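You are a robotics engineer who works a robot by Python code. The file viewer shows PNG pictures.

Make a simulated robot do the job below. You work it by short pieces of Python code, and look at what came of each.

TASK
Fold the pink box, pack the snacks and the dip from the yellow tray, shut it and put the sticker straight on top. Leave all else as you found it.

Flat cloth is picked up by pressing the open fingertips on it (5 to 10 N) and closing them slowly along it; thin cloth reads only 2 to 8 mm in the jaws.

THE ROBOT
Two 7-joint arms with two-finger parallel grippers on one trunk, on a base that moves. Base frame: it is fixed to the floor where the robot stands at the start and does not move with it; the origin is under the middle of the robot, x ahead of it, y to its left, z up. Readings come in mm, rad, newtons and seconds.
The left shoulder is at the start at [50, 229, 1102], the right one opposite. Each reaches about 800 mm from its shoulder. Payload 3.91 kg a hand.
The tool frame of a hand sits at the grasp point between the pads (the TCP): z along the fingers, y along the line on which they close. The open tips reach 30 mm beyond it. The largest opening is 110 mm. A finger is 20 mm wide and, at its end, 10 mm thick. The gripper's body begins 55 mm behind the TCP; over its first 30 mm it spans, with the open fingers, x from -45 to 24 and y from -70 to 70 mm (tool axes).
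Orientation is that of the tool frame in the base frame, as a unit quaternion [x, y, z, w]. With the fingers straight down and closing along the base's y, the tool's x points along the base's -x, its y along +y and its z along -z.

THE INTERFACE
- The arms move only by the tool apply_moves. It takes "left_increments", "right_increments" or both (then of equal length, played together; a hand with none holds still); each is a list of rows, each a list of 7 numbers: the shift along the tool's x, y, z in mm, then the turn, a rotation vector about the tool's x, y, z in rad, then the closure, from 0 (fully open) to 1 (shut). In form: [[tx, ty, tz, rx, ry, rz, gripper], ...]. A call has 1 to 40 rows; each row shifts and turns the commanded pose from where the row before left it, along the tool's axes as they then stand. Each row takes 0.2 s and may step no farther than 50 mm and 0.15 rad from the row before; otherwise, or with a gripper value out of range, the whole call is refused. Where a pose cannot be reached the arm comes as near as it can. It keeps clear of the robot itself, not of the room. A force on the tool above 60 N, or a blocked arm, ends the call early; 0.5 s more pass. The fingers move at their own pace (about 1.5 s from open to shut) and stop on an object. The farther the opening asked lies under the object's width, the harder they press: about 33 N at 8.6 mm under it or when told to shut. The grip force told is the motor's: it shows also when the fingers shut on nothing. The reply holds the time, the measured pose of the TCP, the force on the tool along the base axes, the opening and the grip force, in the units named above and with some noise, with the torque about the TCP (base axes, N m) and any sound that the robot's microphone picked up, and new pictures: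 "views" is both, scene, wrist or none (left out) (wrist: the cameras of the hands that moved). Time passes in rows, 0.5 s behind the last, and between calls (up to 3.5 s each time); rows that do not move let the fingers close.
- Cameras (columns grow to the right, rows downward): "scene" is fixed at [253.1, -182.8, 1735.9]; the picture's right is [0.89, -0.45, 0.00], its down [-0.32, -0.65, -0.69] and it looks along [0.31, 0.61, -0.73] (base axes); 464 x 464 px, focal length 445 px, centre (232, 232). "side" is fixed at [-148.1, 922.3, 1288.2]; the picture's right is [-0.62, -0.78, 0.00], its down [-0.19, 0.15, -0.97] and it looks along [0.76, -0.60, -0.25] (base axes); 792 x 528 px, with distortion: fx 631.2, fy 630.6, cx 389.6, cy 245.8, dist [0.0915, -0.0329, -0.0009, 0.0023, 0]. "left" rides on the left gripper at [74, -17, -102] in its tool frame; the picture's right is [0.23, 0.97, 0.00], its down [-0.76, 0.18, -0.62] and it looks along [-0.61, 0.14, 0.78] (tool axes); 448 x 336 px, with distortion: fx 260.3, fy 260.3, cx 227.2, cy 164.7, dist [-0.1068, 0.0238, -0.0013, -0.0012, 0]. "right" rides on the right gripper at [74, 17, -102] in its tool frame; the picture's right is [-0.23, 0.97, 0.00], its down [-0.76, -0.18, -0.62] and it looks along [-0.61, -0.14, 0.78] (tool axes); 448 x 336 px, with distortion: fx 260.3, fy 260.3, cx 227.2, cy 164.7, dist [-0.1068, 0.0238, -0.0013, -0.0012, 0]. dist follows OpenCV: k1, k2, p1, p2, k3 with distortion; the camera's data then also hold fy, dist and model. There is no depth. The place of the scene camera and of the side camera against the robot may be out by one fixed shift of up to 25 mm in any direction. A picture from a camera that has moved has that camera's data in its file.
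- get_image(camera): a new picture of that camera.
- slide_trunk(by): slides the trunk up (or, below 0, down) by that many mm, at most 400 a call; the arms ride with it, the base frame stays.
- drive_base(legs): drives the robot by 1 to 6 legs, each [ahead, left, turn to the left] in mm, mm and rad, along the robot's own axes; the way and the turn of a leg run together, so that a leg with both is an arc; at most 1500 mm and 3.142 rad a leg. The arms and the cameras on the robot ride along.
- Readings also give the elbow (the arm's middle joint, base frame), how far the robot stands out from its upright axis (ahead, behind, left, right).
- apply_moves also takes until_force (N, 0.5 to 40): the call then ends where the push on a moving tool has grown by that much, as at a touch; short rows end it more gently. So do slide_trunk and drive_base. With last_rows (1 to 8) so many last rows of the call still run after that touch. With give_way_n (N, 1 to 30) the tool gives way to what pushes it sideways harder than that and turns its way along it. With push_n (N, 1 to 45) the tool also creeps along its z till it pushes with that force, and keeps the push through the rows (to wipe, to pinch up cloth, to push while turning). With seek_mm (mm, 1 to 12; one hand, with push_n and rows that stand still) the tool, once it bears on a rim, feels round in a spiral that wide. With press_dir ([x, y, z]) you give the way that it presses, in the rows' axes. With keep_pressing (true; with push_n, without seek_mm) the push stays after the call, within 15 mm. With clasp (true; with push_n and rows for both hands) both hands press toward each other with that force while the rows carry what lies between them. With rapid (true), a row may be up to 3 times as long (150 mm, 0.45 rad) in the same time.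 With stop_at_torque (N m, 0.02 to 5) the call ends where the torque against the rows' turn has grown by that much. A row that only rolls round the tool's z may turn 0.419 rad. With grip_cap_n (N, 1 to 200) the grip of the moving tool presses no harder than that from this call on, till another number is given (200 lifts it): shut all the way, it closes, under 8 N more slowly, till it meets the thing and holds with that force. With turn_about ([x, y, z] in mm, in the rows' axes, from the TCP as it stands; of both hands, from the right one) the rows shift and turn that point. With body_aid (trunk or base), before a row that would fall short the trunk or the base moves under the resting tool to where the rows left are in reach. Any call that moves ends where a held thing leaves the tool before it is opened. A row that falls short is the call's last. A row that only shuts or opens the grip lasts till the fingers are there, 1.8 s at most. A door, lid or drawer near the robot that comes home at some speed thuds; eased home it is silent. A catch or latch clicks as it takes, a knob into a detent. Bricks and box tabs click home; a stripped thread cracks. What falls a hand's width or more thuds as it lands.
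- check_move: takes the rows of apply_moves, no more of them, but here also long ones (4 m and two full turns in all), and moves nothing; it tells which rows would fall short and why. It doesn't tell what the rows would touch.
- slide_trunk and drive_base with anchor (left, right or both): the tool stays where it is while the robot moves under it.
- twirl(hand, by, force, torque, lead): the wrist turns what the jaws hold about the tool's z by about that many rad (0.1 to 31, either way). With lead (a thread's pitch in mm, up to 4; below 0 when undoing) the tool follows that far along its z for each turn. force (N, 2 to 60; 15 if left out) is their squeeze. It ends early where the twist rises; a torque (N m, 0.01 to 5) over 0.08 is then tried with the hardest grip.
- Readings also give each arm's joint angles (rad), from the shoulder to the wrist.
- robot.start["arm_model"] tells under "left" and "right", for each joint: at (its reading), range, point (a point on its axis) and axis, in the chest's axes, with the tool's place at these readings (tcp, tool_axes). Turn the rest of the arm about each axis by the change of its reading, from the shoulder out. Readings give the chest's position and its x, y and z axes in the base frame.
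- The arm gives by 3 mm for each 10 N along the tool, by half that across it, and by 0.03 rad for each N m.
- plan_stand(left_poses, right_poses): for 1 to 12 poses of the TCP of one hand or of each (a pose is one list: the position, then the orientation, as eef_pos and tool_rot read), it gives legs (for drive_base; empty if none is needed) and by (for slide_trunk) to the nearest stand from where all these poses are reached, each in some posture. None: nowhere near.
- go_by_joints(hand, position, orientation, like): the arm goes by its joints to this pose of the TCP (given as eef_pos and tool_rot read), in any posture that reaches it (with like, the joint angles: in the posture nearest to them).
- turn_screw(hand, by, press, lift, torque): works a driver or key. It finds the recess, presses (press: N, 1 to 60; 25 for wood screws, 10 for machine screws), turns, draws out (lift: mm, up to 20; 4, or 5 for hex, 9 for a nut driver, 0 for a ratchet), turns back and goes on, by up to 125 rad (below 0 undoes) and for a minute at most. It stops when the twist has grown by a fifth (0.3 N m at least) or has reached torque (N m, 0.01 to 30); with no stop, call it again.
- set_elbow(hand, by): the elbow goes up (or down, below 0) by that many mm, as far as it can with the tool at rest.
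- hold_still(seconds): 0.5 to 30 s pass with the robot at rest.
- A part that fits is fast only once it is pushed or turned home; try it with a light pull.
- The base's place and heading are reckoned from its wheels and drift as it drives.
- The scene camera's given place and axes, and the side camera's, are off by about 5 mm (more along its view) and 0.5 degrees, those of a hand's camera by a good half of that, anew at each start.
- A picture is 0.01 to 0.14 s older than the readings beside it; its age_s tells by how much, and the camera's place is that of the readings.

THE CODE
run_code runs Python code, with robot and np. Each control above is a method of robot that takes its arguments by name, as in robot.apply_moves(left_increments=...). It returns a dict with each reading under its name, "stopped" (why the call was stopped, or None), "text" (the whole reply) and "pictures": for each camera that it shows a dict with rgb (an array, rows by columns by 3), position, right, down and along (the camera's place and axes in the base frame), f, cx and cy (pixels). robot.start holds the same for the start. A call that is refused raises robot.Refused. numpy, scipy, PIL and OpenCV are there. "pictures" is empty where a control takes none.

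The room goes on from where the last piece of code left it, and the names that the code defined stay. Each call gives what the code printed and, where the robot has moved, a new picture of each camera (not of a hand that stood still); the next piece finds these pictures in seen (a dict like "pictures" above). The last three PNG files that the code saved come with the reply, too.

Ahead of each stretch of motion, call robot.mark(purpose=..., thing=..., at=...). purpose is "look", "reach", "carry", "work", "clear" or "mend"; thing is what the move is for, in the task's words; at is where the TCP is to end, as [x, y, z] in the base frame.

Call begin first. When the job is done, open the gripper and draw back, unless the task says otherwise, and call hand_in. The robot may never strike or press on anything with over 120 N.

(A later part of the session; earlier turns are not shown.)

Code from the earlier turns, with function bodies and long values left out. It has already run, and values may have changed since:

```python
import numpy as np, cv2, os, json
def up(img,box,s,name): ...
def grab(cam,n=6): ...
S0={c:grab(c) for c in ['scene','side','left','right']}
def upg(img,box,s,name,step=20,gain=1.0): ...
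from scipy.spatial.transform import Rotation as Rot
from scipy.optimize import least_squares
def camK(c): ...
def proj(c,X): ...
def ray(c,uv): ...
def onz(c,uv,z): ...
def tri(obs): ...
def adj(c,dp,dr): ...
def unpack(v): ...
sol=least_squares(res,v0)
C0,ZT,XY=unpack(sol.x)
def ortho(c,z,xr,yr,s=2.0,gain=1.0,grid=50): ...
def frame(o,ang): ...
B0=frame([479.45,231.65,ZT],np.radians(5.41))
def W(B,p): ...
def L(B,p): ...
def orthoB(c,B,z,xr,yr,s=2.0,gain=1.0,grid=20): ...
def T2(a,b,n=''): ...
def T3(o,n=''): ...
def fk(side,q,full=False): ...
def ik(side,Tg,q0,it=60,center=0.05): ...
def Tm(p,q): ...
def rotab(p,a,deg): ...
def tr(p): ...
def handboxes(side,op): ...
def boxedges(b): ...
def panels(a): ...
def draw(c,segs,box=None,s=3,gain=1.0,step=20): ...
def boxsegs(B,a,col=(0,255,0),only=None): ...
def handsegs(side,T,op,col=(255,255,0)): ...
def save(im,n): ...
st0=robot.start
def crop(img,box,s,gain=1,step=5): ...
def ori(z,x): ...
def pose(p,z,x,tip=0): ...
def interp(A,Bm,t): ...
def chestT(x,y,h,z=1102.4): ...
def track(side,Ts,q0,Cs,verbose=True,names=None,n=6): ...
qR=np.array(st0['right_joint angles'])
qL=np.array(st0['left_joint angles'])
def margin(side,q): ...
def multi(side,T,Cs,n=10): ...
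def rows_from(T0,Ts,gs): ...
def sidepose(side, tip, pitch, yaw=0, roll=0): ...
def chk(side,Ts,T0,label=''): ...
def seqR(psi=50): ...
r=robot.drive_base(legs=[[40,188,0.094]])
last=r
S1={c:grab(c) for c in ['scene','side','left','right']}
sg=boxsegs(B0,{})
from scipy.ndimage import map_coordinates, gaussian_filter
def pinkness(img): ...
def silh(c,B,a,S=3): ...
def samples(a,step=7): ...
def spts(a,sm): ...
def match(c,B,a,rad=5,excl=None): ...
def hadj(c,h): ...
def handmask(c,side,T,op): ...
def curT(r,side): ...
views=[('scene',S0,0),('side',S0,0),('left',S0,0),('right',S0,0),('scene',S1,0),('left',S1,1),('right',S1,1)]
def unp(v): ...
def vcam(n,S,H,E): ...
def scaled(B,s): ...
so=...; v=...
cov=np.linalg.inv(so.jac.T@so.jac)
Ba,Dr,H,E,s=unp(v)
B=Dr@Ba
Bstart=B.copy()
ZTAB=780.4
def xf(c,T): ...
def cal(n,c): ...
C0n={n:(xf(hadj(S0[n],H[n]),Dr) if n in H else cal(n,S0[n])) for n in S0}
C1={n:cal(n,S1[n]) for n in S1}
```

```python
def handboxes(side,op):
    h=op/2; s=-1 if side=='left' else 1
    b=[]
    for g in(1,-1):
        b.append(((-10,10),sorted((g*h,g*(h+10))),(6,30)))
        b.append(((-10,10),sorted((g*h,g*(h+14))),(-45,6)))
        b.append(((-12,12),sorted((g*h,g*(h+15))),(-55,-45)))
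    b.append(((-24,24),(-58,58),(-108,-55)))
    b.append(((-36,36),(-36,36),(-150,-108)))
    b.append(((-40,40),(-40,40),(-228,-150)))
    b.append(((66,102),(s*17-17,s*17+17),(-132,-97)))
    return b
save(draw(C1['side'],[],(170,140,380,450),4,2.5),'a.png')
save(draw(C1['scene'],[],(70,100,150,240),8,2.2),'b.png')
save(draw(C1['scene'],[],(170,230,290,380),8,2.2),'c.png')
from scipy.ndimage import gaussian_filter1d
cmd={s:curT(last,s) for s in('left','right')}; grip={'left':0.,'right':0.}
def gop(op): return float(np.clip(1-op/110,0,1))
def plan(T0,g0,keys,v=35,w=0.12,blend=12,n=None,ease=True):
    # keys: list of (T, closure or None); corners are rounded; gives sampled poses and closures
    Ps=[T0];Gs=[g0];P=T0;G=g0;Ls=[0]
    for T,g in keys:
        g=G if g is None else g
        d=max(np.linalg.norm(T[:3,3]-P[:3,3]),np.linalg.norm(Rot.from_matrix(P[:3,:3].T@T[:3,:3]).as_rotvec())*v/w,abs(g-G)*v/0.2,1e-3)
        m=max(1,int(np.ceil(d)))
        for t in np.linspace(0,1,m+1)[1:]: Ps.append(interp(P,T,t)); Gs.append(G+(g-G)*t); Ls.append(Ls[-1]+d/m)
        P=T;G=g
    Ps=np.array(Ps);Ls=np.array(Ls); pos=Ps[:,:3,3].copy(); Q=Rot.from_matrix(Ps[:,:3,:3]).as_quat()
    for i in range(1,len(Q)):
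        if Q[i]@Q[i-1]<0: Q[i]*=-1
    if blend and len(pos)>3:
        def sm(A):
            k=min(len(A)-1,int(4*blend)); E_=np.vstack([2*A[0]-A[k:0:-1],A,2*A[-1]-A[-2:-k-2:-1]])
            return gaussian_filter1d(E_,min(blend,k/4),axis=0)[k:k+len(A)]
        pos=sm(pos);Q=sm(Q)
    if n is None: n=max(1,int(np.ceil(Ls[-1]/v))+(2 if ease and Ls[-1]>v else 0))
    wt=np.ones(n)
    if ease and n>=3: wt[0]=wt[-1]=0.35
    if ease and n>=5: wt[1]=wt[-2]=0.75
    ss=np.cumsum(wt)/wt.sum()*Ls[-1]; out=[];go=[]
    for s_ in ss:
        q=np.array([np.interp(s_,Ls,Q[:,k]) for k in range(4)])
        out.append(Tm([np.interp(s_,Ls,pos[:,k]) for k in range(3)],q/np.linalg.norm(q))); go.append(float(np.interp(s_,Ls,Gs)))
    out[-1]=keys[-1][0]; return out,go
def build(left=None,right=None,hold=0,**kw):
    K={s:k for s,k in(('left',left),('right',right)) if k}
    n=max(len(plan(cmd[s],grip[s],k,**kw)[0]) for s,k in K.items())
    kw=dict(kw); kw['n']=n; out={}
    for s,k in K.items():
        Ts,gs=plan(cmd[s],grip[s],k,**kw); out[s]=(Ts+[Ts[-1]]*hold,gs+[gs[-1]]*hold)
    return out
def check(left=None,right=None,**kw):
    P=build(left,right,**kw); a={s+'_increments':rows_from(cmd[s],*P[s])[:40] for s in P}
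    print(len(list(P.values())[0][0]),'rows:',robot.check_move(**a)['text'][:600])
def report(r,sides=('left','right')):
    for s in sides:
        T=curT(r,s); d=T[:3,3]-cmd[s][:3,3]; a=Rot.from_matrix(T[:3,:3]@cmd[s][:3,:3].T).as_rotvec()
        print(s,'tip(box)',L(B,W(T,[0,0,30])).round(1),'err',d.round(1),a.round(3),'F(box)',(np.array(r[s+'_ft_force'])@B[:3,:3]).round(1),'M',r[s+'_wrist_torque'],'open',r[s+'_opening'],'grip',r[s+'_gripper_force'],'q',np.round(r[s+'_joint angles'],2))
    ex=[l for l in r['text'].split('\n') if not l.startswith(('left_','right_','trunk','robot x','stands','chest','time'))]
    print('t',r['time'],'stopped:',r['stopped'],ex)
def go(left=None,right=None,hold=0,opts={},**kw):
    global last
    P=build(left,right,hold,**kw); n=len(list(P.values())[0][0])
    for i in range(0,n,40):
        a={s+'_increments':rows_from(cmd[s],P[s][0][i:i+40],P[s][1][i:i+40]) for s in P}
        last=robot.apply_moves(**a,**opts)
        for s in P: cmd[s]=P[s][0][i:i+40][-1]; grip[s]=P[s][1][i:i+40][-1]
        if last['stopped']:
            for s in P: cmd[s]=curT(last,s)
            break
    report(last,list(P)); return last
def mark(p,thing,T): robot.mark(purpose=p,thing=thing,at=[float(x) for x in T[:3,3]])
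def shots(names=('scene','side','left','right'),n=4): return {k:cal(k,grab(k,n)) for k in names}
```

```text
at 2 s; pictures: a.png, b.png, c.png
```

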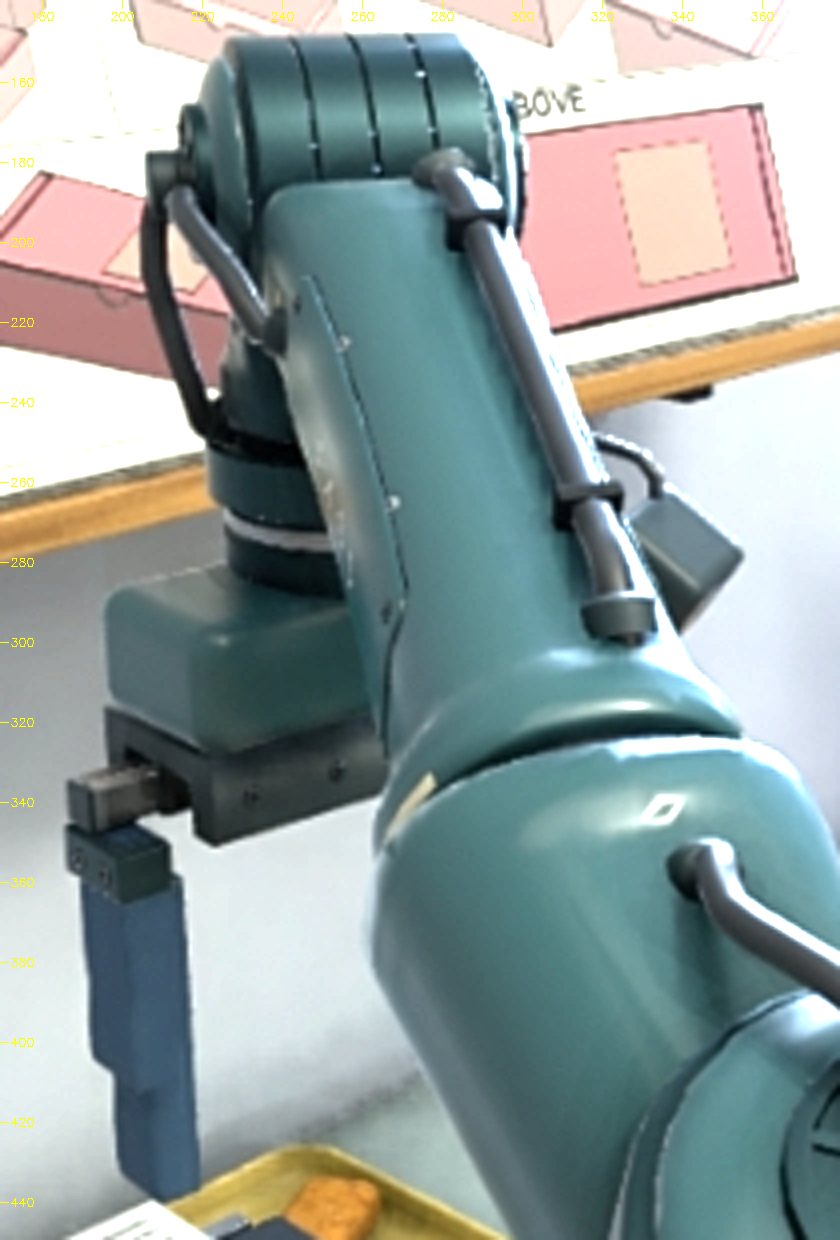

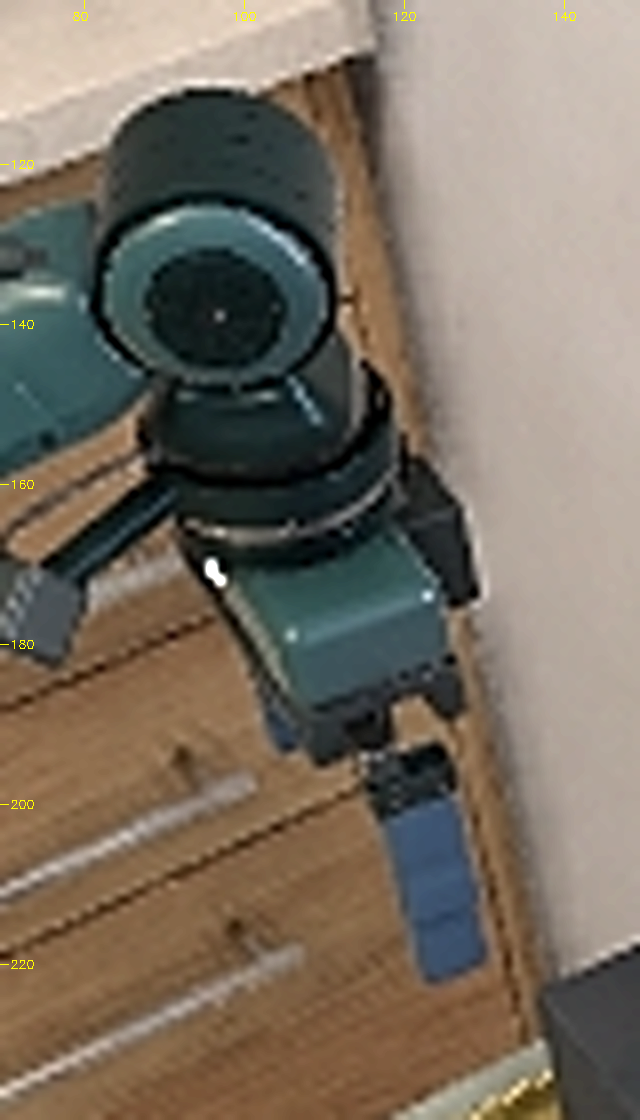

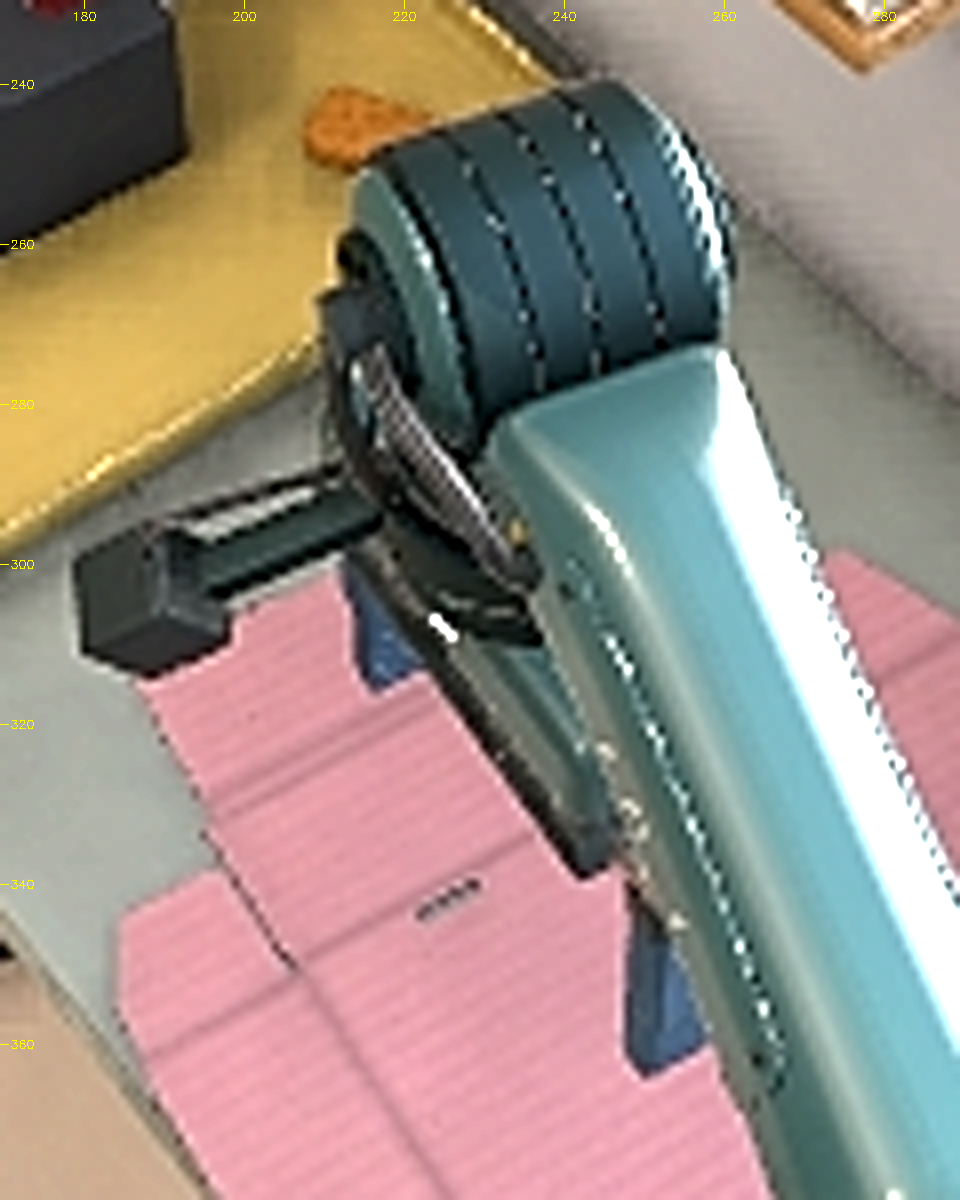

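```python
_hb=handboxes
def handboxes(side,op): return _hb(side,op)+[((-45,-24),(-26,26),(-108,-70))]
def lowtip(pitch): return 10*np.cos(np.radians(pitch))
Lhold=lambda h: B@sidepose('left',(14,40,lowtip(55)+h),55)
def Rfront(u,z,v=-55):
    T=sidepose('right',(0,0,0),25,yaw=-55)
    corners=W(T,[[x,y,30] for x in(-10,10) for y in(-9,9)]); c=corners[np.argmax(corners[:,0])]
    return B@tr(np.array([u,v,z])-c)@T
print(L(B,Rfront(-110,-15)[:3,3]),(np.linalg.inv(B)@Rfront(-110,-15))[:3,:3].round(2))
kl=[(B@sidepose('left',(0,130,110),62),gop(40)),(Lhold(14),gop(40))]
kr=[(B@sidepose('right',(-90,-70,110),50,yaw=-55),0.8),(Rfront(-122,15),1),(Rfront(-114,-13),1)]
check(kl,kr)
P=build(kl,kr)
for s,q in(('left',qL),('right',qR)):
    Cs=frame(last['chest position'],0.093)
    track(s,P[s][0][::3]+[P[s][0][-1]],q,Cs,n=2)
```

```text
[-140.89619035  -65.64677409  -11.38453002] [[ 0.35  0.57  0.74]
 [ 0.24 -0.82  0.52]
 [ 0.91  0.   -0.42]]
28 rows: right hand would fall short: row 21, 22, 23, 24, 25, 26, 27 (row 21: joint 4 at its end (1 is at the shoulder); short by 4.0 mm and 0.052 rad; another posture of the arm reaches the last pose; with body_aid the robot looks for a place from which the rows are in reach)
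0 [ 1.02  1.44 -0.61  1.87  1.64 -1.99  0.43] err 0.0 elbow [103. 535. -13.] wrist [363. 446. 108.]
1 [ 1.15  1.36 -0.78  1.88  1.69 -1.97  0.76] err 0.0 elbow [129. 529. -20.] wrist [383. 415.  94.]
2 [ 1.26  1.28 -0.95  1.88  1.75 -1.9   1.09] err 0.0 elbow [154. 521. -21.] wrist [402. 383.  77.]
3 [ 1.33  1.2  -1.09  1.88  1.8  -1.79  1.39] err 0.0 elbow [177. 512. -21.] wrist [418. 352.  60.]
4 [ 1.37  1.13 -1.19  1.87  1.83 -1.66  1.68] err 0.0 elbow [198. 501. -23.] wrist [431. 321.  41.]
5 [ 1.38  1.05 -1.26  1.87  1.83 -1.53  1.96] err 0.0 elbow [220. 488. -27.] wrist [440. 289.  22.]
6 [ 1.37  0.96 -1.3   1.86  1.8  -1.39  2.24] err 0.0 elbow [240. 472. -34.] wrist [446. 256.   2.]
7 [ 1.33  0.87 -1.34  1.84  1.73 -1.25  2.48] err 0.0 elbow [260. 453. -46.] wrist [450. 221. -24.]
8 [ 1.23  0.75 -1.38  1.77  1.65 -1.11  2.49] err 0.0 elbow [278. 426. -76.] wrist [458. 185. -80.]
9 [ 1.15  0.66 -1.38  1.69  1.6  -1.03  2.47] err 0.0 elbow [ 287.  402. -102.] wrist [ 463.  159. -119.]
10 [ 1.13  0.65 -1.36  1.69  1.59 -1.05  2.47] err 0.0 elbow [ 286.  402. -106.] wrist [ 463.  159. -119.]
0 [ 1.71  0.29 -1.41  1.67 -1.4   1.74 -1.69] err 0.0 elbow [ 349. -299.   46.] wrist [416. -12. 104.]
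1 [ 1.75  0.41 -1.49  1.78 -1.34  1.55 -1.4 ] err 0.0 elbow [ 338. -333.   53.] wrist [410. -44.  90.]
2 [ 1.74  0.53 -1.53  1.92 -1.35  1.39 -1.07] err 0.0 elbow [ 323. -369.   48.] wrist [395. -78.  71.]
3 [ 1.71  0.65 -1.55  2.06 -1.44  1.24 -0.71] err 0.0 elbow [ 306. -401.   36.] wrist [ 372. -108.   50.]
4 [ 1.66  0.76 -1.57  2.21 -1.6   1.13 -0.3 ] err 0.0 elbow [ 287. -428.   22.] wrist [ 344. -133.   28.]
5 [ 1.59  0.85 -1.57  2.34 -1.84  1.08  0.15] err 0.0 elbow [ 271. -448.    5.] wrist [ 312. -150.    5.]
6 [ 1.49  0.89 -1.56  2.46 -2.1   1.12  0.62] err 0.0 elbow [ 259. -458.  -17.] wrist [ 280. -158.  -17.]
7 [ 1.36  0.9  -1.54  2.51 -2.36  1.25  1.06] err 30.3 elbow [ 253. -460.  -44.] wrist [ 262. -159.  -40.]
8 [ 0.67  0.96 -1.53  2.51 -2.86  1.16  1.19] err 224.4 elbow [ 172. -471. -152.] wrist [ 192. -171. -167.]
9 [-0.59  0.31 -0.4   2.33 -2.86  0.55 -0.21] err 285.0 elbow [ -99. -317. -258.] wrist [ 164. -172. -248.]
10 [-0.66  0.13 -0.29  2.32 -2.72  0.61 -0.56] err 0.0 elbow [-123. -262. -256.] wrist [ 164. -172. -248.]
at 2 s; pictures: scene, side
```

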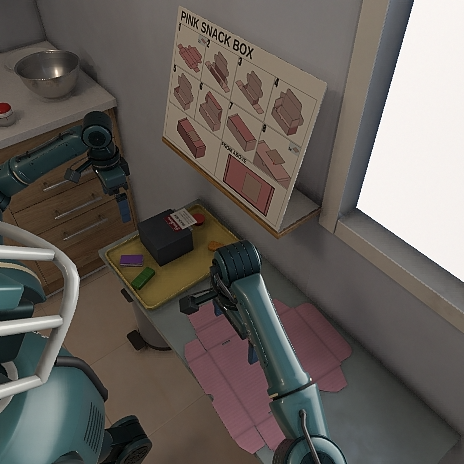

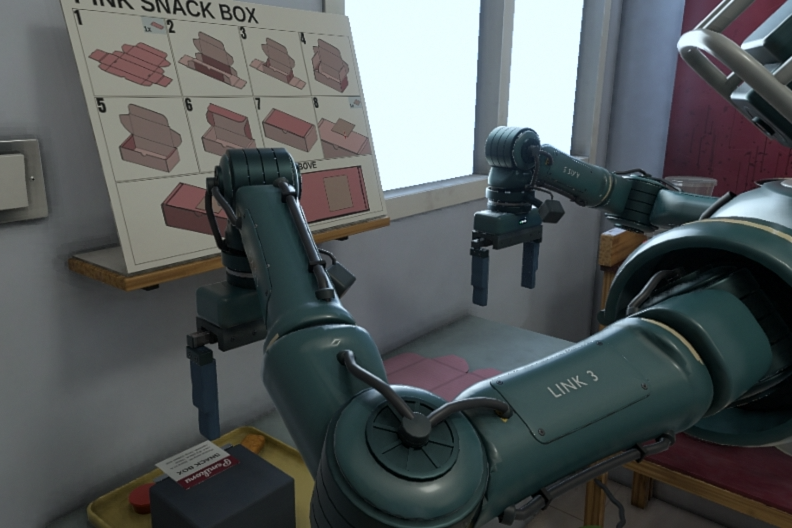

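```python
def Rfront(u,z,v=-60,pitch=20,yaw=-40):
    T=sidepose('right',(0,0,0),pitch,yaw=yaw)
    corners=W(T,[[x,y,30] for x in(-10,10) for y in(-9,9)]); c=corners[np.argmax(corners[:,0]+0.01*corners[:,2])]
    return B@tr(np.array([u,v,z])-c)@T
for pitch,yaw in[(20,-40),(20,-30),(15,-45)]:
    f=lambda u,z:Rfront(u,z,-60,pitch,yaw)
    kr=[(B@sidepose('right',(-70,-70,80),32,yaw=yaw+15),0.8),(f(-116,18),1),(f(-113,-12),1),(f(-94,-12),1),(f(-94,5),1),(f(-70,40),1),(f(-33,40),1)]
    print(pitch,yaw); check(None,kr)
    P=build(None,kr); o=track('right',P['right'][0][::3]+[P['right'][0][-1]],qR,frame(last['chest position'],0.093),False,n=2)
    print([ (q.round(1).tolist(),round(e)) for q,e in o[4:]])
```

```text
20 -40
28 rows: every row is in reach
[([1.4, 0.9, -1.5, 2.1, -1.4, 0.9, -0.8], 0), ([1.2, 1.1, -1.5, 2.2, -1.6, 0.7, -0.6], 0), ([1.1, 1.2, -1.5, 2.3, -1.9, 0.5, -0.1], 0), ([-0.0, 1.0, -0.8, 2.4, -2.8, 0.4, 0.3], 0), ([-0.2, 0.8, -0.6, 2.3, -2.6, 0.3, -0.1], 0), ([-0.1, 0.7, -0.5, 2.2, -2.4, 0.5, -0.2], 0), ([-0.1, 0.7, -0.5, 2.2, -2.3, 0.6, -0.3], 0)]
20 -30
26 rows: every row is in reach
[([1.3, 0.9, -1.5, 2.1, -1.3, 0.9, -0.9], 0), ([1.2, 1.1, -1.5, 2.2, -1.4, 0.6, -0.7], 0), ([0.9, 1.2, -1.5, 2.3, -1.8, 0.2, -0.3], 0), ([0.1, 1.0, -1.0, 2.2, -2.4, 0.1, -0.1], 0), ([0.4, 1.0, -1.0, 2.2, -2.1, 0.2, -0.2], 0), ([0.4, 1.0, -1.0, 2.1, -2.0, 0.2, -0.3], 0)]
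15 -45
29 rows: every row is in reach
[([1.4, 0.9, -1.5, 2.1, -1.5, 0.9, -0.8], 0), ([1.3, 1.1, -1.5, 2.2, -1.7, 0.7, -0.4], 0), ([1.1, 1.2, -1.4, 2.3, -2.1, 0.5, 0.0], 0), ([0.1, 1.0, -0.8, 2.4, -2.8, 0.4, 0.4], 0), ([-0.4, 0.7, -0.5, 2.2, -2.7, 0.2, -0.2], 0), ([-0.2, 0.5, -0.4, 2.2, -2.4, 0.5, -0.3], 0), ([-0.2, 0.5, -0.4, 2.2, -2.3, 0.5, -0.5], 0)]
at 2 s; pictures: scene, side
```

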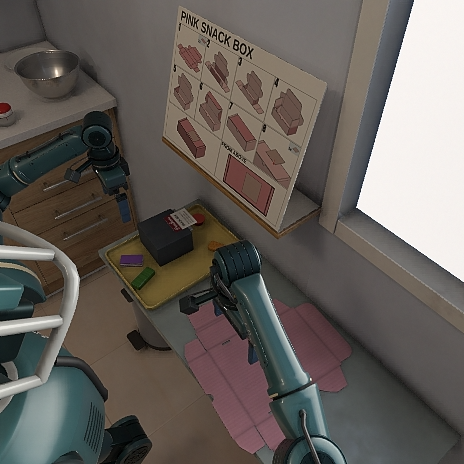

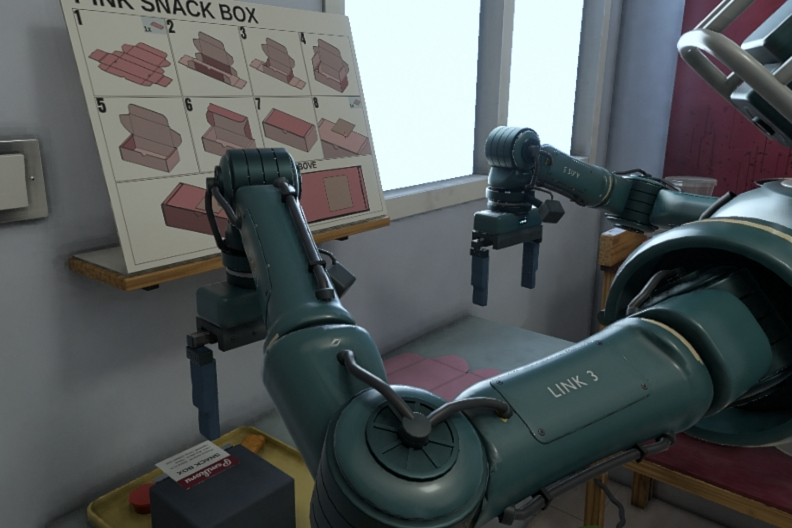

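```python
from matplotlib.path import Path as MPath
```

```text
Traceback (most recent call last):
  File "code20", line 2, in <module>
    from matplotlib.path import Path as MPath
ModuleNotFoundError: No module named 'matplotlib'
at 2 s; pictures: none, as the robot has not moved
```

```python
_P0=panels({}); _G={}
for k,V in _P0.items():
    if k.startswith('slot'): continue
    c=V[:,:2].astype(np.float32); lo=c.min(0);hi=c.max(0)
    g=[(x,y) for x in np.arange(lo[0],hi[0],5) for y in np.arange(lo[1],hi[1],5) if cv2.pointPolygonTest(c,(float(x),float(y)),False)>0]
    e=[p for i in range(len(c)) for p in np.linspace(c[i],c[(i+1)%len(c)],max(2,int(np.linalg.norm(c[i]-c[(i+1)%len(c)])/3)))]
    pts=np.array(g+e); A=np.c_[V[:,:2],np.ones(len(V))]; _G[k]=np.c_[pts,np.ones(len(pts))]@np.linalg.pinv(A)
HN=['f+','f+2','f+3','f-','f-2','f-3','body','ring','wrist','cam','motor']
def sdbox(Pt,bx):
    lo=np.array([b[0] for b in bx]);hi=np.array([b[1] for b in bx]); d=np.maximum(lo-Pt,Pt-hi)
    return np.linalg.norm(np.maximum(d,0),axis=1)+np.minimum(d.max(1),0)
def roomd(X):
    p=L(Bstart,X); u,v,z=p.T; out={}
    def bx(*d): 
        d=np.stack(d,1); return np.linalg.norm(np.maximum(d,0),axis=1)+np.minimum(d.max(1),0)
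    a=np.radians(6.45); n=u*np.cos(a)+v*np.sin(a); t=-u*np.sin(a)+v*np.cos(a)
    out['table']=bx(-97-n,X[:,2]-ZTAB,-45-z,-378-t,t-555).min()
    out['wall']=(263-n).min()
    out['shelf']=bx(131-n,298-z,72-t,t-510).min()
    out['tray']=bx(-88-n,z-24,285-t,t-540,-5-z).min()
    out['disp']=bx(10-n,n-130,z-82,383-t,t-510).min()
    return out
def clear(side,T,op,Bx,a,lim=12,skip=()):
    Pn=panels(a); res=[]
    hb=handboxes(side,op)
    for k,G in _G.items():
        if k in skip: continue
        X=L(T,W(Bx,G@Pn[k]))
        for n,bx in zip(HN,hb):
            d=sdbox(X,bx).min()
            if d<lim: res.append((round(float(d),1),n,k))
    for n,bx in zip(HN,hb):
        X=W(T,np.vstack([np.linspace(p,q,7) for p,q in boxedges(bx)]))
        for k,d in roomd(X).items():
            if d<lim: res.append((round(float(d),1),n,k))
    return sorted(res)[:7]
def handhand(TL,oL,TR,oR):
    X=L(TR,W(TL,np.vstack([np.linspace(p,q,9) for bx in handboxes('left',oL) for p,q in boxedges(bx)])))
    X2=L(TL,W(TR,np.vstack([np.linspace(p,q,9) for bx in handboxes('right',oR) for p,q in boxedges(bx)])))
    return round(float(min(min(sdbox(X,bx).min() for bx in handboxes('right',oR)),min(sdbox(X2,bx).min() for bx in handboxes('left',oL)))),1)
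def dry(left=None,right=None,a={},Bx=None,every=1,lim=12,**kw):
    P=build(left,right,**kw); n=len(list(P.values())[0][0]); Bx=B if Bx is None else Bx
    for i in list(range(0,n-1,every))+[n-1]:
        st={s:((P[s][0][i],110*(1-P[s][1][i])) if s in P else (cmd[s],110*(1-grip[s]))) for s in('left','right')}
        o={s:clear(s,*st[s],Bx,a,lim) for s in P}; hh=handhand(*st['left'],*st['right'])
        if any(o.values()) or hh<25: print(i,o,'hands',hh)
Rf=lambda u,z:Rfront(u,z,-60,20,-35)
kl=[(B@sidepose('left',(0,130,110),62),gop(40)),(Lhold(14),gop(40))]
kr=[(B@sidepose('right',(-75,-70,80),32,yaw=-22),0.8),(Rf(-118,20),1),(Rf(-114,-11),1)]
check(kl,kr); dry(kl,kr)
for al in (0,30,60,90,112):
    T=Rf(-49.5-45*np.cos(np.radians(al)),-2+45*np.sin(np.radians(al)) if al else -11)
    print(al,clear('right',T,0,B,{'F':al}),clear('left',Lhold(0),40,B,{'F':al},skip=('base',)),handhand(Lhold(0),40,T,0))
```

```text
24 rows: every row is in reach
22 {'left': [], 'right': [(10.1, 'f+', 'F')]} hands 142.5
0 [(1.7, 'f+2', 'F'), (2.9, 'f+', 'table'), (3.5, 'f+', 'F'), (7.9, 'f-', 'F'), (10.4, 'f-', 'table'), (10.8, 'f-2', 'F'), (11.4, 'f+2', 'eFR')] [(2.0, 'f+', 'table'), (2.0, 'f-', 'table'), (5.5, 'f-', 'B')] 122.8
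30 [(1.0, 'f+2', 'F'), (1.2, 'f+', 'F'), (4.0, 'f+', 'table'), (5.4, 'f-', 'F'), (9.7, 'f-', 'table')] [(2.0, 'f+', 'table'), (2.0, 'f-', 'table'), (5.5, 'f-', 'B')] 117.3
60 [(1.6, 'f+', 'F'), (5.1, 'f+2', 'F'), (8.2, 'f-', 'F')] [(2.0, 'f+', 'table'), (2.0, 'f-', 'table'), (5.5, 'f-', 'B')] 110.3
90 [(1.2, 'f+', 'F'), (8.4, 'f-', 'F'), (10.2, 'f+2', 'F')] [(2.0, 'f+', 'table'), (2.0, 'f-', 'table'), (5.5, 'f-', 'B'), (11.0, 'body', 'eFL'), (11.9, 'body', 'F')] 99.7
112 [(-1.8, 'f+', 'F'), (4.5, 'f-', 'F'), (8.7, 'f+2', 'F')] [(2.0, 'f+', 'table'), (2.0, 'f-', 'table'), (5.5, 'f-', 'B'), (8.0, 'f+2', 'F')] 91.6
at 2 s; pictures: scene, side
```

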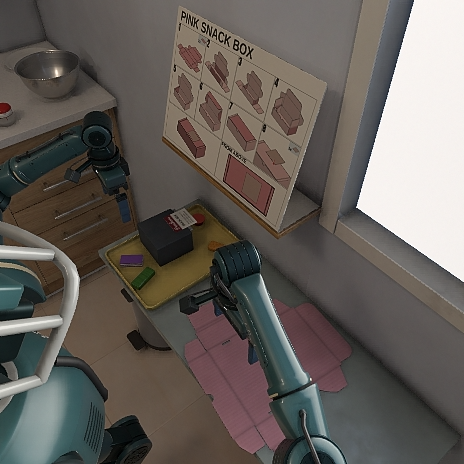

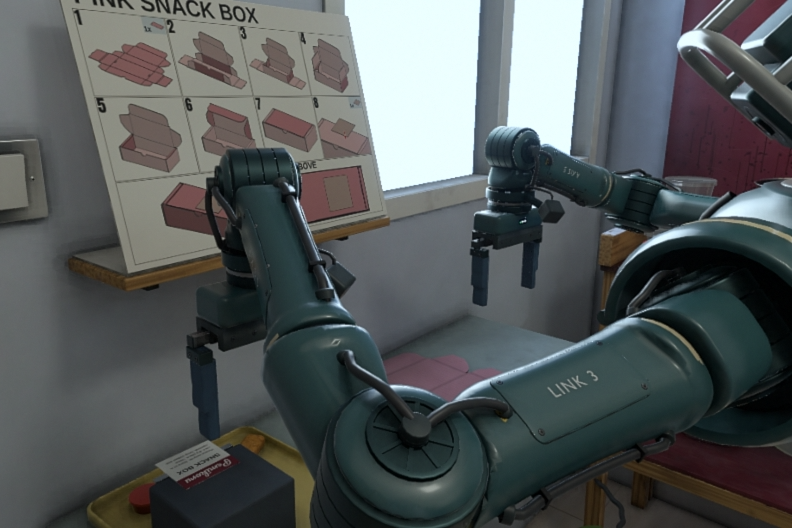

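```python
kr=[(B@sidepose('right',(-75,-70,80),32,yaw=-22),0.8),(Rf(-118,20),1),(Rf(-114,-13),1)]
mark('reach','pink box',Lhold(14))
r=go(kl,kr)
S=shots(('left','right','scene'))
sg=boxsegs(B,{})
save(draw(S['left'],sg+handsegs('left',curT(r,'left'),r['left_opening'])[:72],(0,0,448,240),3),'a.png')
save(draw(S['right'],sg+handsegs('right',curT(r,'right'),r['right_opening'])[:72],(0,0,448,240),3),'b.png')
```

```text
left tip(box) [14.6 40.9 20.1] err [0.6 1.  0.4] [-0.002 -0.    -0.001] F(box) [-0.1  0.  -0.6] M [0.02, 0.01, 0.01] open 40.1 grip 0.1 q [ 0.9   0.58 -1.04  1.69  1.42 -1.25  2.45]
right tip(box) [-124.1  -56.8  -22.2] err [-0.8  0.7  0.1] [ 0.001  0.    -0.   ] F(box) [ 0.  -0.6  0.6] M [0.04, 0.0, -0.02] open 0.1 grip 25.7 q [-0.11  0.96 -0.82  2.21 -2.88  0.16  0.25]
t 7.7 stopped: None ["left joints allow a turn about the tool's z of: [5.411, -0.524]", "right joints allow a turn about the tool's z of: [4.189, -3.142]"]
at 8 s; pictures: scene, right, left, side, a.png, b.png
```

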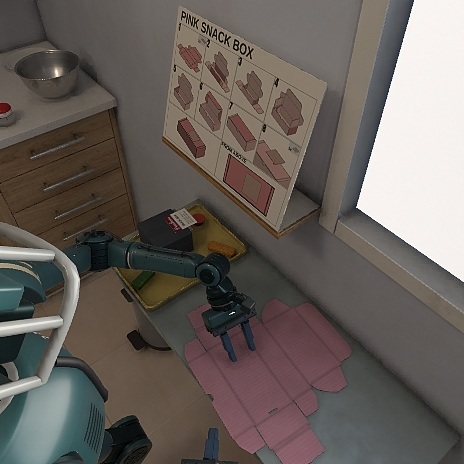

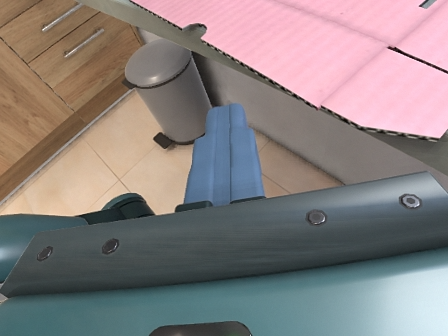

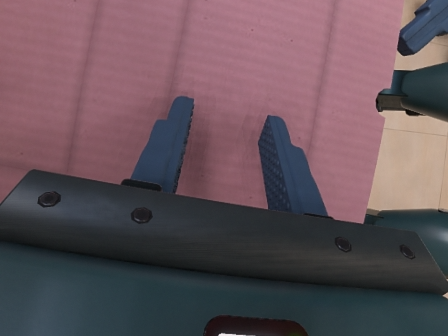

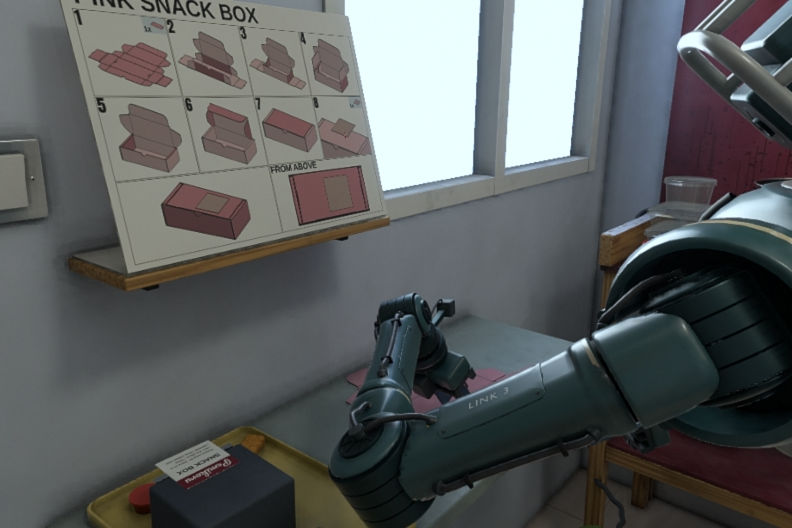

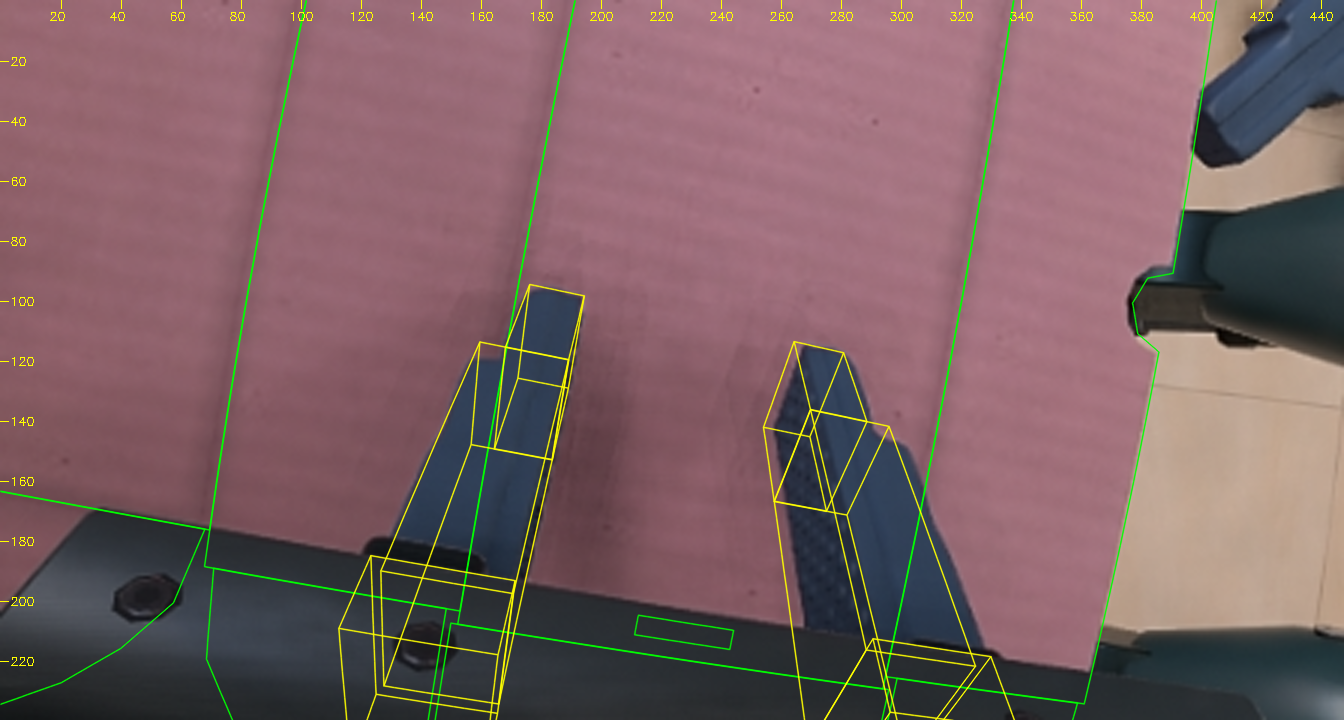

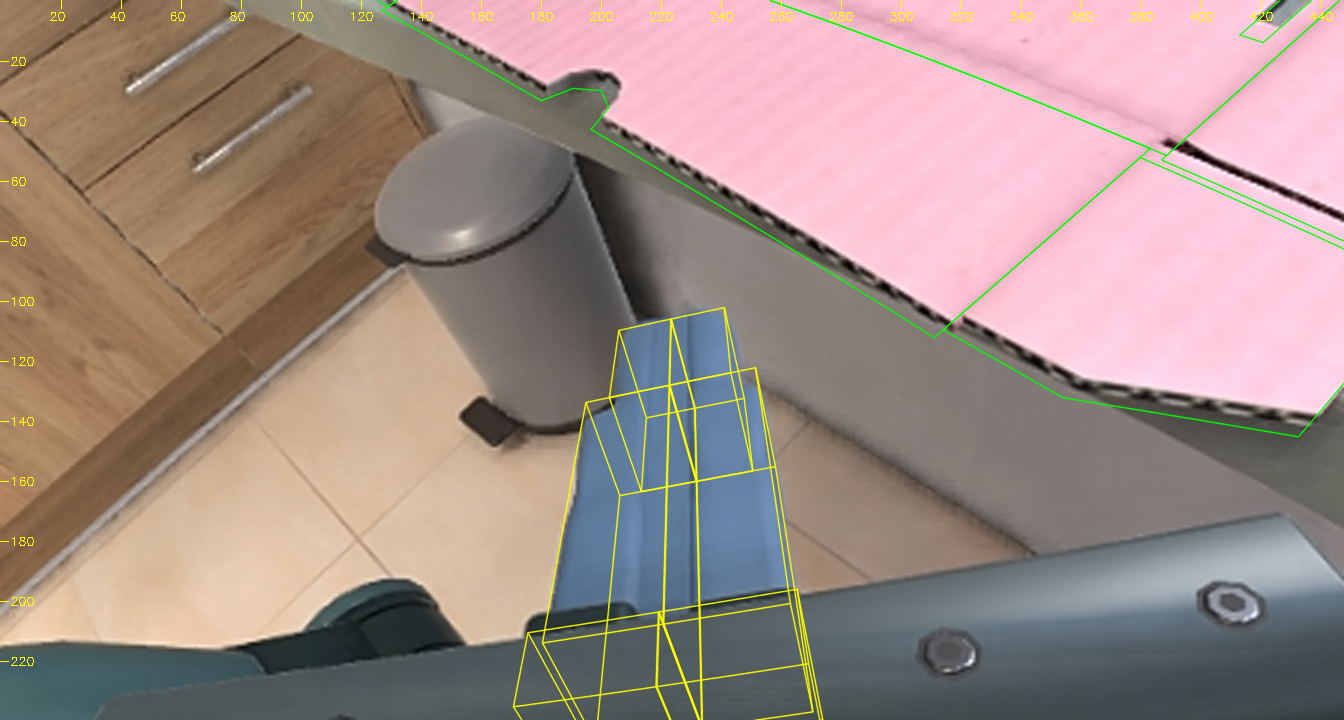

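```python
Sapp=S; rapp=r
mark('work','pink box',Lhold(0))
r=go([(Lhold(-4),None)],v=3,blend=0,ease=False,opts=dict(until_force=10))
print(r['text'])
```

```text
left tip(box) [15.6 42.9  6.9] err [1.3 3.1 5.1] [-0.004 -0.003 -0.   ] F(box) [-1.   1.9  9.9] M [-0.06, 0.08, 0.01] open 40.1 grip 0.1 q [ 0.88  0.58 -1.04  1.66  1.41 -1.23  2.42]
t 9.1 stopped: None ["left joints allow a turn about the tool's z of: [5.411, -0.524]"]
time: 9.1
left_eef_pos: [487.4, 288.9, 813.8]
left_tool_rot: [0.705, -0.642, 0.225, 0.203]
left_ft_force: [-1.2, 1.8, 9.9]
left_wrist_torque: [-0.06, 0.08, 0.01]
left_opening: 40.1
left_gripper_force: 0.1
left_joint angles: [0.88, 0.578, -1.044, 1.663, 1.408, -1.229, 2.421]
left_elbow: [254.3, 599.7, 937.5]
right_eef_pos: [345.0, 135.1, 770.5]
right_tool_rot: [0.708, 0.412, 0.496, -0.288]
right_ft_force: [0.5, 0.0, -0.3]
right_wrist_torque: [0.01, -0.02, 0.0]
right_opening: 0.1
right_gripper_force: 26.4
right_joint angles: [-0.108, 0.956, -0.822, 2.213, -2.88, 0.161, 0.253]
right_elbow: [117.6, -277.1, 911.3]
left joints allow a turn about the tool's z of: [5.411, -0.524]
trunk travel left (down, up): [-322.0, 181.0]
robot x, y, heading: [28.0, 195.0, 0.094]
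stands out: [520.0, 295.0, 456.0, 544.0]
chest position: [29.2, 193.3, 1100.5]
chest axes: [[0.9957, 0.093, 0.0009], [-0.093, 0.9957, -0.0001], [-0.0009, 0.0, 1.0]]
at 9 s; pictures: scene, left, side
```

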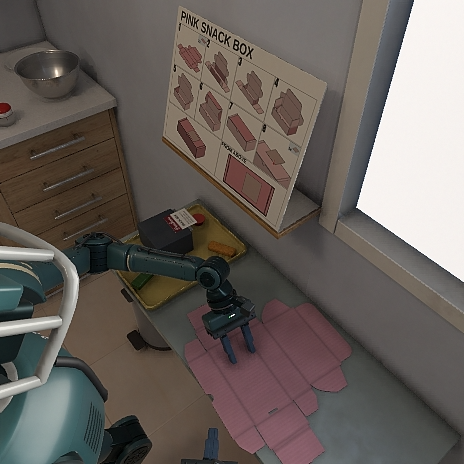

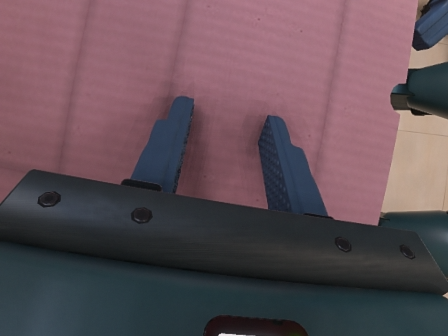

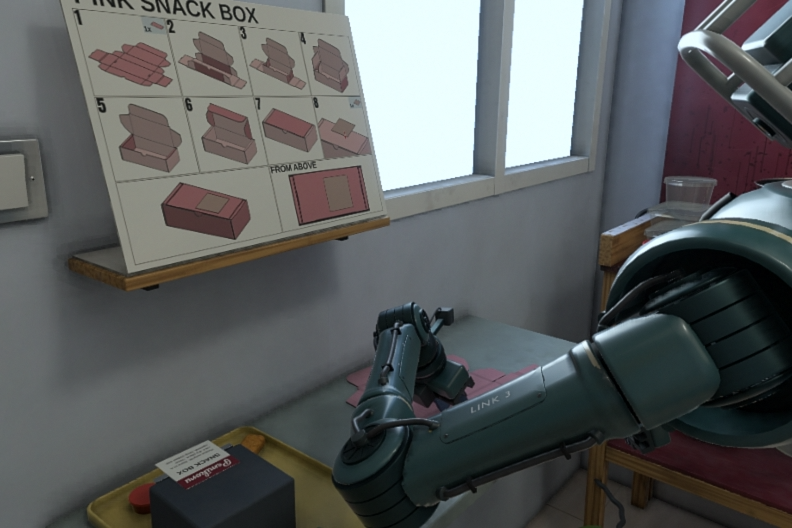

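```python
def unh(n,c): 
    return c
Sraw={'left':hadj(Sapp['left'],-H['left']),'right':hadj(Sapp['right'],-H['right'])}
S2={k:grab(k,4) for k in('left','right','scene')}
views=[('scene',S0,0,st0),('side',S0,0,st0),('left',S0,0,st0),('right',S0,0,st0),('scene',S1,0,None),('left',S1,1,'r1'),('right',S1,1,'r1'),('left',Sraw,1,rapp),('right',Sraw,1,rapp),('left',S2,1,last),('right',S2,1,last),('scene',S2,0,None)]
r1={'left_eef_pos':[346.0,673.6,1021.9],'left_tool_rot':[-0.046,0.999,0,0],'right_eef_pos':[445.3,223.4,1017.6],'right_tool_rot':[-0.046,0.999,0,0],'left_opening':110,'right_opening':110}
v[2]=784
for it in range(4):
    Ba,Dr,H,E,s=unp(v); M=[]
    for n,S_,d,rr in views:
        c=vcam(n,S_,H,E); rr=r1 if isinstance(rr,str) else rr
        ex=handmask(c,n,curT(rr,n),rr[n+'_opening']) if n in H else None
        m=match(c,scaled((Dr if d else np.eye(4))@Ba,s),{},(7 if n in H else 3) if it<2 else 3,ex); M.append((spts({},[x[0] for x in m]),np.array([x[1] for x in m]),np.array([x[2] for x in m])))
    def res(v,parts=False):
        Ba,Dr,H,E,s=unp(v); r=[v[4:6]/4,[v[6]/0.005],v[19:22]/14,v[22:25]/3.5,v[28:31]/3.5,v[25:28]/0.006,v[31:34]/0.006,[(s-1)/0.02,(v[2]-783.8)/0.6]]
        for h in H.values(): r+=[h[:3]/1.8,h[3:]/0.0035]
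        es=[]
        for (n,S_,d,rr),(X,uv,nn) in zip(views,M):
            e=((proj(vcam(n,S_,H,E),W(scaled((Dr if d else np.eye(4))@Ba,s),X))-uv)*nn).sum(1); es.append(e)
            r.append(np.arcsinh(e)/1.0)
        return es if parts else np.concatenate(r)
    so=least_squares(res,v,x_scale='jac'); v=so.x
print([len(m[0]) for m in M],[np.median(abs(e)).round(2) for e in res(v,True)])
Ba,Dr,H,E,s=unp(v); print(H,s,v[4:7]); Bn=Dr@Ba; print(Bn[:3,3],np.degrees(v[3]+v[6]),L(B,Bn[:3,3]))
save(draw(cal('right',S2['right']),boxsegs(Bn,{}),(100,0,448,200),4),'a.png')
save(draw(cal('left',S2['left']),boxsegs(Bn,{}),(0,0,448,240),3),'b.png')
```

```text
[153, 148, 82, 43, 132, 30, 81, 18, 30, 20, 30, 164] [np.float64(0.25), np.float64(0.24), np.float64(0.25), np.float64(0.25), np.float64(0.25), np.float64(0.25), np.float64(0.24), np.float64(0.4), np.float64(0.25), np.float64(0.72), np.float64(0.24), np.float64(0.25)]
{'left': array([ 1.36984791e-01,  1.34937748e+00,  6.74351193e-02, -8.72399029e-04,
        2.34153659e-04, -2.35236344e-03]), 'right': array([-8.81048730e-01,  1.34631887e+00,  6.86146902e-01, -5.68538825e-03,
        1.43028682e-03,  5.57537635e-04])} 1.0021253706702542 [-2.68073959 -2.66560534 -0.00290832]
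[479.64305433 227.35535559 783.54773845] 5.5048215077190505 [ 2.02170073 -0.3638747   1.13948006]
at 9 s; pictures: a.png, b.png
```

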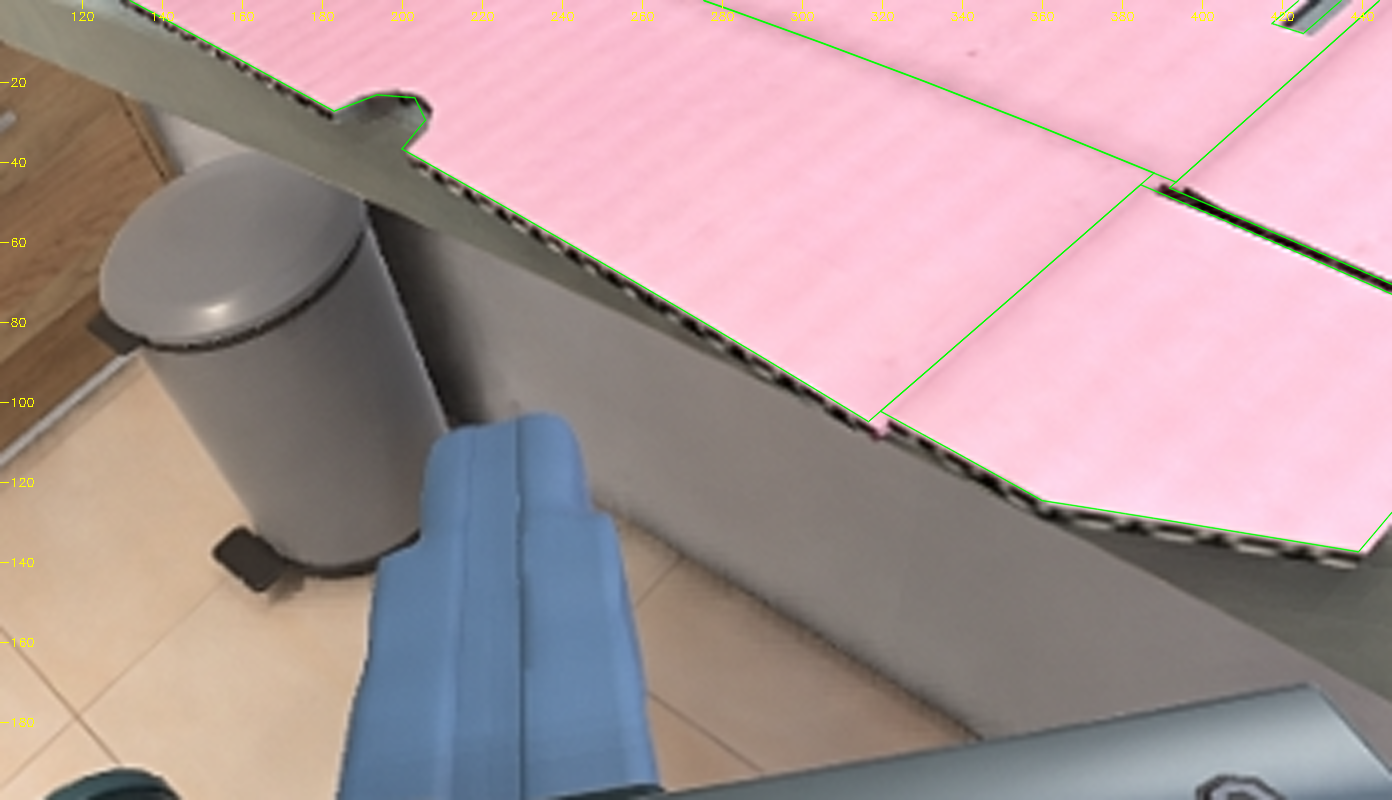

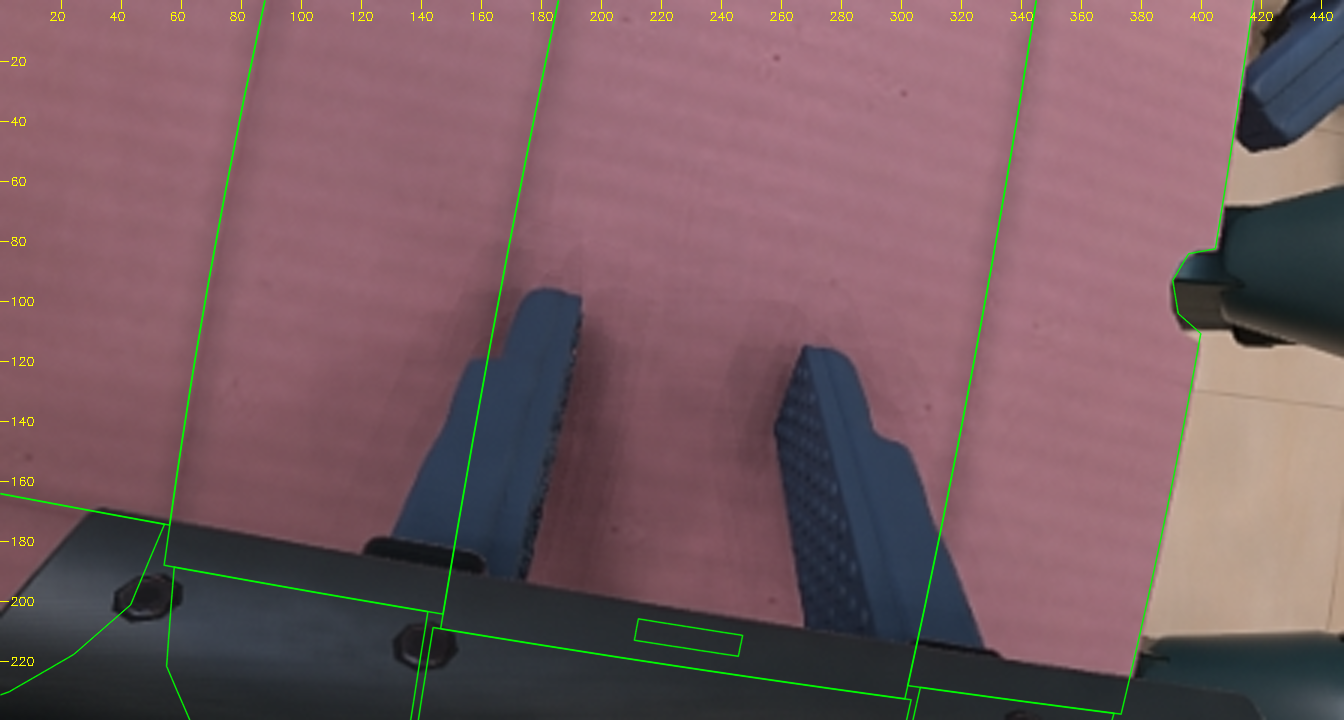

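```python
B=Bn.copy(); Bstart=B.copy(); ZTAB=782.0
c0=xf(hadj(S0['right'],H['right']),Dr); c1=cal('right',S1['right'])
for c,uv in[(c0,(222,56.5)),(c0,(296,21.5)),(c1,(103,31)),(c1,(2,83)),(cal('right',S2['right']),(146,-0.0)),(cal('right',S2['right']),(197,23.5))]:
    print(L(B,onz(c,uv,ZTAB)).round(1))
def arcF(al,r=45): a=np.radians(al); return Rf(-49.5-r*np.cos(a),-1+r*np.sin(a))
k1=[(Rf(-94.5,-11),1),(Rf(-94.5,5),1)]+[(arcF(a),1) for a in range(20,61,10)]
k2=[(arcF(a),1) for a in range(70,111,10)]
check(None,k1+k2,v=12,blend=3)
```

```text
[ -67.9 -245.2   -1.5]
[ -79.7 -147.    -1.5]
[ -81.  -147.6   -1.5]
[ -60.2 -326.4   -1.5]
[-97.   81.1  -1.5]
[-95.2   7.2  -1.5]
12 rows: every row is in reach
at 9 s; pictures: scene, side
```

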